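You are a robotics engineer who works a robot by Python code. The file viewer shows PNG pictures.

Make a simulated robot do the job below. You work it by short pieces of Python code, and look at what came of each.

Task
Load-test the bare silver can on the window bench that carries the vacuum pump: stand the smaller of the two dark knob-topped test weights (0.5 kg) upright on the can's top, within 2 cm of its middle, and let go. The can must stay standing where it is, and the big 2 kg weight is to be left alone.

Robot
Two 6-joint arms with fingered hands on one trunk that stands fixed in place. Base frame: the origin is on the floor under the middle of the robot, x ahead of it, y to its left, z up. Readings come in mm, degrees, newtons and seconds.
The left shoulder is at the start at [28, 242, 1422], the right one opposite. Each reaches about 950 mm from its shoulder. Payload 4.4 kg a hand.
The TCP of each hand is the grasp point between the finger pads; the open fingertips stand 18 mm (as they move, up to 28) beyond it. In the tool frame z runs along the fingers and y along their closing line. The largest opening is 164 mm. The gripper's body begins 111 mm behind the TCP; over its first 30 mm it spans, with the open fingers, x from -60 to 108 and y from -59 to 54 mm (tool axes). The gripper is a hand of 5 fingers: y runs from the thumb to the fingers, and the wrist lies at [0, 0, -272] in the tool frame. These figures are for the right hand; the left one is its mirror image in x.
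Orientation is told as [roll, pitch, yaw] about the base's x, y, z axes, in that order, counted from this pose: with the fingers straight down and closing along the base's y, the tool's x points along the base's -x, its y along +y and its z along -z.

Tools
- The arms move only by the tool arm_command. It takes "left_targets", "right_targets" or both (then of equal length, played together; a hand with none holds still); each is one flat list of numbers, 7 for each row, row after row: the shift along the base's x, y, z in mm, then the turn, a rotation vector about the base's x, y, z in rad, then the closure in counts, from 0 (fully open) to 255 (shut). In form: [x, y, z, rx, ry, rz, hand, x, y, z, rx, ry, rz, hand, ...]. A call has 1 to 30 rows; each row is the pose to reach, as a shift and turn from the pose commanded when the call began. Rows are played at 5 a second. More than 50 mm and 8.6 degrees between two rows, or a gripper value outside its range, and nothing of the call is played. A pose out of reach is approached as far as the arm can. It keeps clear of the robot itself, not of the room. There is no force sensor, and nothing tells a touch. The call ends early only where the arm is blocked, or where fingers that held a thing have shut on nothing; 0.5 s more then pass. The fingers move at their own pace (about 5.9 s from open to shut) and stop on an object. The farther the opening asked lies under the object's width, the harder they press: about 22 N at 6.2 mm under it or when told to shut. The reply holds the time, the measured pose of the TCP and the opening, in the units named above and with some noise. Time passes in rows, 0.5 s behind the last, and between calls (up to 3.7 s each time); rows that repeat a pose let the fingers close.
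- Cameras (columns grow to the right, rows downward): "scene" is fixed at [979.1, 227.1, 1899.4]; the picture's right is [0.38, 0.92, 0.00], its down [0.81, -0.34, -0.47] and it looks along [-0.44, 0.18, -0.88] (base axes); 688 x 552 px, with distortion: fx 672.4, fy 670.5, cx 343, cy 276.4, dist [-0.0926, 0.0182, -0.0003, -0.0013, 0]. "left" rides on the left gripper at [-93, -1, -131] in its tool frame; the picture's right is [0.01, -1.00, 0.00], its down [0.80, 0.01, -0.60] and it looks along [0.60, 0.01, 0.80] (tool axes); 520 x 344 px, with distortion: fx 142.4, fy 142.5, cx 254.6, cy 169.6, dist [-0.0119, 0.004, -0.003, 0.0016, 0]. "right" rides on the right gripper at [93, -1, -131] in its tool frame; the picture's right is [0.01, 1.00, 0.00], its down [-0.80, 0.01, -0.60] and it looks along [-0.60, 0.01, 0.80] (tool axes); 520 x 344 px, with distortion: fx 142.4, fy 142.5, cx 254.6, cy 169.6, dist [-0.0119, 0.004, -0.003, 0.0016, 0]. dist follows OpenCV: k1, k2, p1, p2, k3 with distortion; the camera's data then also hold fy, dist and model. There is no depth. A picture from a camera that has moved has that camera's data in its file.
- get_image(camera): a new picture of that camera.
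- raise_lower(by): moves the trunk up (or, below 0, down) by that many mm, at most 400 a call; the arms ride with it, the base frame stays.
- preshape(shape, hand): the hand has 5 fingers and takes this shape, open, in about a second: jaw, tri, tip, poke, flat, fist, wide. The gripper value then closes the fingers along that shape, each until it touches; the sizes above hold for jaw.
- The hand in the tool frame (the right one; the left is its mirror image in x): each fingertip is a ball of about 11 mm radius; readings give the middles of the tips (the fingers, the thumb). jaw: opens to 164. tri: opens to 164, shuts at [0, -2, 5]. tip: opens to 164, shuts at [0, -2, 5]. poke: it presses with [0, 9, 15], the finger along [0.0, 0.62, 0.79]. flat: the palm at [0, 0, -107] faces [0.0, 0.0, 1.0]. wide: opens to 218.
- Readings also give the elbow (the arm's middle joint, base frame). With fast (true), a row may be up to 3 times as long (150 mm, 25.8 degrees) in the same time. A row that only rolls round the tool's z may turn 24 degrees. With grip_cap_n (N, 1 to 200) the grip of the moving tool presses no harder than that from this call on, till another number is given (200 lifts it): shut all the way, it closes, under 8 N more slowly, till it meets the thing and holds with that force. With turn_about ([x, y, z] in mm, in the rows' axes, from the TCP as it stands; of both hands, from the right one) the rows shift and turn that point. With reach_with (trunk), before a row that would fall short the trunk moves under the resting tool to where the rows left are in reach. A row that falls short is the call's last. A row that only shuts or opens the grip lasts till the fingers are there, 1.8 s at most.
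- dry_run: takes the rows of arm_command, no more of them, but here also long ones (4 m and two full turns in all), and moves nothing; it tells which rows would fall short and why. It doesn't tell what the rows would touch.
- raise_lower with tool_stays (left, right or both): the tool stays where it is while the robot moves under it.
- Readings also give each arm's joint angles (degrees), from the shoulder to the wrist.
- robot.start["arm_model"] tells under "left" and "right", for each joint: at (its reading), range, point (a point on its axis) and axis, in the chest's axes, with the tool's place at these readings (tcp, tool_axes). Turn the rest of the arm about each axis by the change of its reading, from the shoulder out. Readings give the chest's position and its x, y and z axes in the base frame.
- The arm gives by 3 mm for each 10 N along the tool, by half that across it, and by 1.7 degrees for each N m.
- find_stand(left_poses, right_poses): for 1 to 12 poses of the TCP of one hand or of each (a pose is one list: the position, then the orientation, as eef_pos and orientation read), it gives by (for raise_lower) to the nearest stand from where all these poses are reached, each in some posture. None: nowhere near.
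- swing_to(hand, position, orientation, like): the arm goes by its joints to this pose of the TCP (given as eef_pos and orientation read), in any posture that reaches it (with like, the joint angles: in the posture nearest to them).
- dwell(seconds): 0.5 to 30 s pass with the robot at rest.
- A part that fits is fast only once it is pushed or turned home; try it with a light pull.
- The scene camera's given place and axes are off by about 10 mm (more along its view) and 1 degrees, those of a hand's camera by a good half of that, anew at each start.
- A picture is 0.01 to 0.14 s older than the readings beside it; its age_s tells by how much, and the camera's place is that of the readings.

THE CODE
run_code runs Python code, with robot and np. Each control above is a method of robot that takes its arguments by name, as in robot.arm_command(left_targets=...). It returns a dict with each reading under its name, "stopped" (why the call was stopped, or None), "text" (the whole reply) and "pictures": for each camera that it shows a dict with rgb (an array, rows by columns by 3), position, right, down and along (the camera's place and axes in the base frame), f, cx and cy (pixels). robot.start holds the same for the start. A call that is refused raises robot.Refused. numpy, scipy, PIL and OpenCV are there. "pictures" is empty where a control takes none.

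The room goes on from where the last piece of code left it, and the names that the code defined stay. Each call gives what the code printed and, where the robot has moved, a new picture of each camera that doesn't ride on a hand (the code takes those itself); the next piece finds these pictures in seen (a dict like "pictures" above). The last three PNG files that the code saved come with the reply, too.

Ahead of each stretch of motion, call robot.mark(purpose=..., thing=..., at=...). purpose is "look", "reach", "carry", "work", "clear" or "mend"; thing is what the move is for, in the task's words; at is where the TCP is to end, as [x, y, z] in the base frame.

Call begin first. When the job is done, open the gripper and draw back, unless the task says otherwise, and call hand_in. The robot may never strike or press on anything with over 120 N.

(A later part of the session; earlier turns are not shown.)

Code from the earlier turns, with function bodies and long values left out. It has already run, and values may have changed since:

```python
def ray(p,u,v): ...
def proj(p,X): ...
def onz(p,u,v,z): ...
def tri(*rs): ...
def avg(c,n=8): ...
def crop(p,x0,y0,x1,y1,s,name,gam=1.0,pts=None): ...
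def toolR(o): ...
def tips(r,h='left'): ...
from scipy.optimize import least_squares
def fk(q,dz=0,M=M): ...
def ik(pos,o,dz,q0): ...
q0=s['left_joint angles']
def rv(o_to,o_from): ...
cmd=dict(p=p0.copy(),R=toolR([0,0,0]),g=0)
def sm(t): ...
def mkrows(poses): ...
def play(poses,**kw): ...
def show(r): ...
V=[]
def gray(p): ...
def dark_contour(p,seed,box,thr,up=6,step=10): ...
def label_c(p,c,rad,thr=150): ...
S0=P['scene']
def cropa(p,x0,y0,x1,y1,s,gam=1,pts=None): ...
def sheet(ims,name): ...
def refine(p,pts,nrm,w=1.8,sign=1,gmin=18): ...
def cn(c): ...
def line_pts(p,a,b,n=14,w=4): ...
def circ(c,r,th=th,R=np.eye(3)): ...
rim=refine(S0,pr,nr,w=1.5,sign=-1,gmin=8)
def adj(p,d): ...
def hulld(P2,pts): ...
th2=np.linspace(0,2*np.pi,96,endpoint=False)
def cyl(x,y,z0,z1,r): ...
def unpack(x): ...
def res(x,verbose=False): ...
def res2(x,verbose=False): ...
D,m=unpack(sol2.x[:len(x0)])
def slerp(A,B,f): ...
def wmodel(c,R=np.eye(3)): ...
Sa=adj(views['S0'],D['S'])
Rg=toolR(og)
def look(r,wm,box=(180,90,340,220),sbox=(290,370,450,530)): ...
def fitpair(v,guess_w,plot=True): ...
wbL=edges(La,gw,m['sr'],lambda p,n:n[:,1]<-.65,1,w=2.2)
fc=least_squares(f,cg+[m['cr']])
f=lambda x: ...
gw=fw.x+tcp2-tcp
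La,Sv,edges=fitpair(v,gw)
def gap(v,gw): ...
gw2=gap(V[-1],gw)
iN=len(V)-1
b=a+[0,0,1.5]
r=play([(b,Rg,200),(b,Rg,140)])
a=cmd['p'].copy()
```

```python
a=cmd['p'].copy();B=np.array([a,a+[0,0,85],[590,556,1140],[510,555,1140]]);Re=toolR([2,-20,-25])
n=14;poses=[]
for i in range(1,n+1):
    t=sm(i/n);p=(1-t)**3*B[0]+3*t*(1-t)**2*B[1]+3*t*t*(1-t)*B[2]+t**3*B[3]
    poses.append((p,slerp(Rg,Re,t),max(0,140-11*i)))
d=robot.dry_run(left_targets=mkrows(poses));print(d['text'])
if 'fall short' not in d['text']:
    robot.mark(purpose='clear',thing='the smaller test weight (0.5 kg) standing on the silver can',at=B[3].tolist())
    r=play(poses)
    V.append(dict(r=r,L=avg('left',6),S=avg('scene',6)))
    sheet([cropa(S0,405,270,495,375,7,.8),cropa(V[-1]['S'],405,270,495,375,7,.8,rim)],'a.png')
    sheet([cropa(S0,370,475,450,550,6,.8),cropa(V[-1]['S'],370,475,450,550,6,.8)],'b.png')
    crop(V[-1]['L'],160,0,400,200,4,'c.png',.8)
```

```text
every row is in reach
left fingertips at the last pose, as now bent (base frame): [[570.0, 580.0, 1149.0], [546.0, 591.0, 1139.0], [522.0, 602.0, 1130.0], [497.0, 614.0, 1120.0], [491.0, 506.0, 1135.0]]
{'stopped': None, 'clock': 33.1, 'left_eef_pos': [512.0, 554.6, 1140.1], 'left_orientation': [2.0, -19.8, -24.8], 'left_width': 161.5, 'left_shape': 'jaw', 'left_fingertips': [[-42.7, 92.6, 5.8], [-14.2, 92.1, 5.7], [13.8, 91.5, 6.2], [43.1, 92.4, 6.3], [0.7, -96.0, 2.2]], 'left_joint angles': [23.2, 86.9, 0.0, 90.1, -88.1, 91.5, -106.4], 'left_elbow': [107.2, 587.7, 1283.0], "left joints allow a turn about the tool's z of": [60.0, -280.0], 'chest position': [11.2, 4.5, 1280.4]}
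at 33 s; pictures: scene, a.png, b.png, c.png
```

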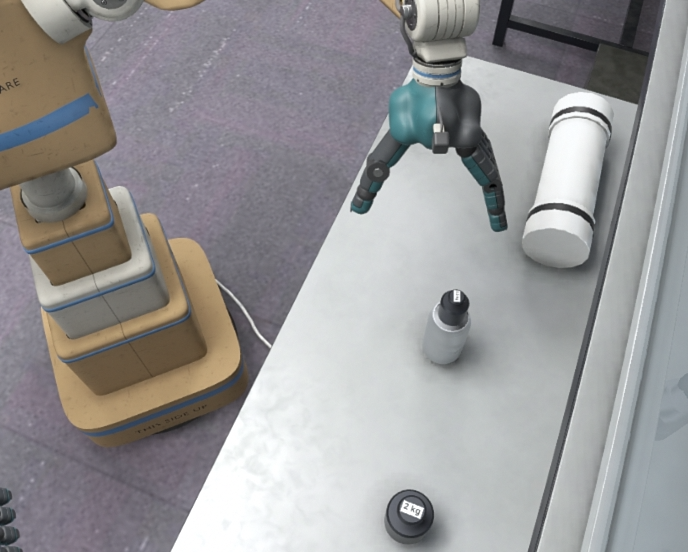

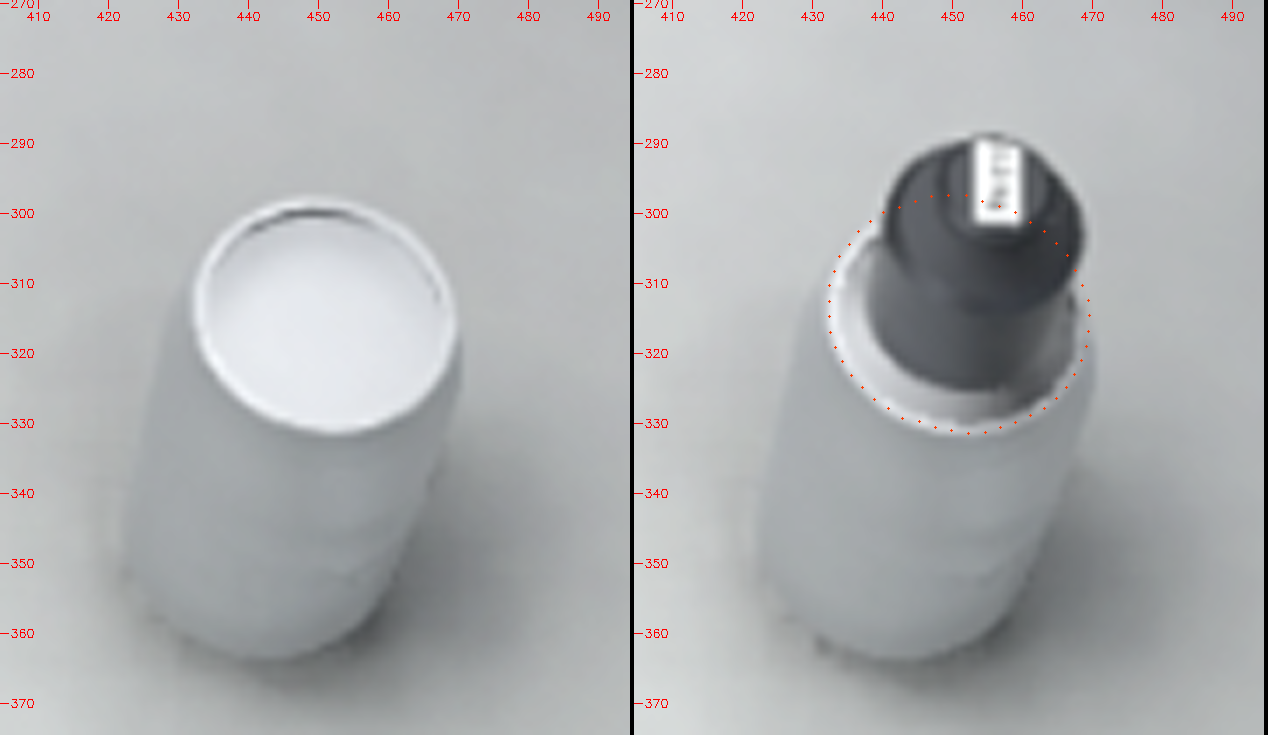

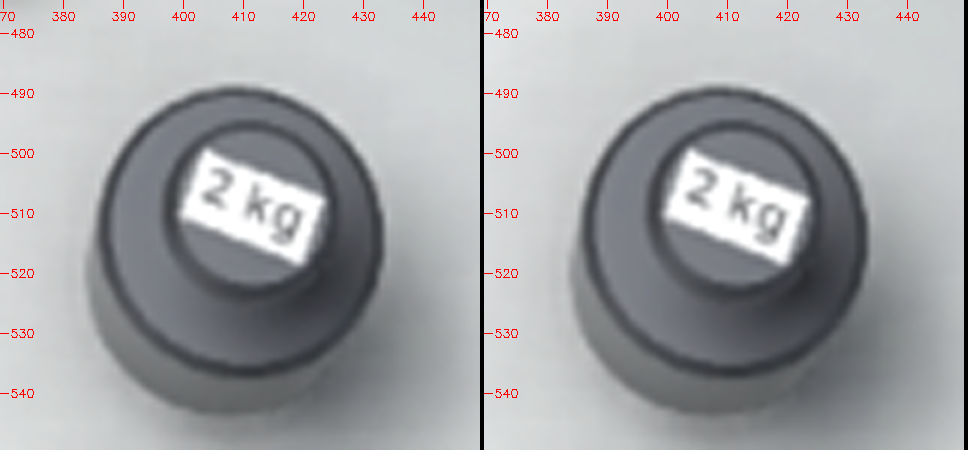

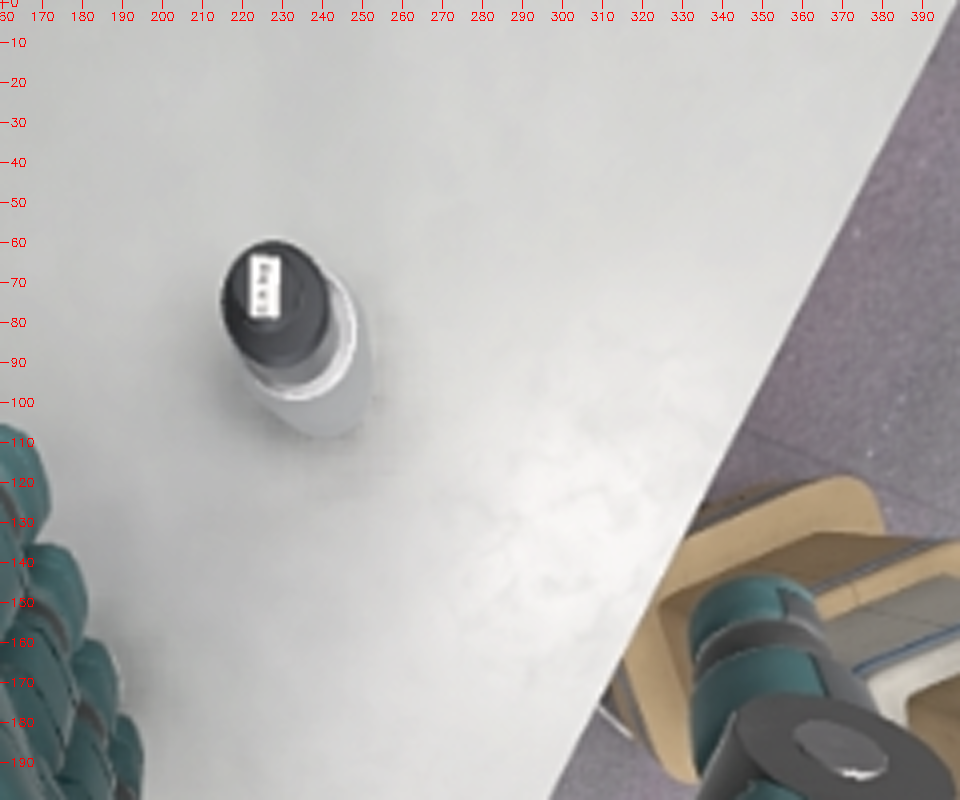

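```python
X,e=tri(ray(adj(V[-1]['L'],D['L']),225.7,71.2),ray(Sa,456.5,295.5));print(X,e,'offset',X[:2]-fc.x[:2],'knob top above rim',X[2]-fc.x[2])
```

```text
[ 628.08  547.11 1059.92] [np.float64(0.5786858429131267), np.float64(0.5786858429128997)] offset [-0.14 -0.21] knob top above rim 58.928512482634005
at 33 s; pictures: none, as the robot has not moved
```

Request:
hand_in()

```text
Handed in.
```

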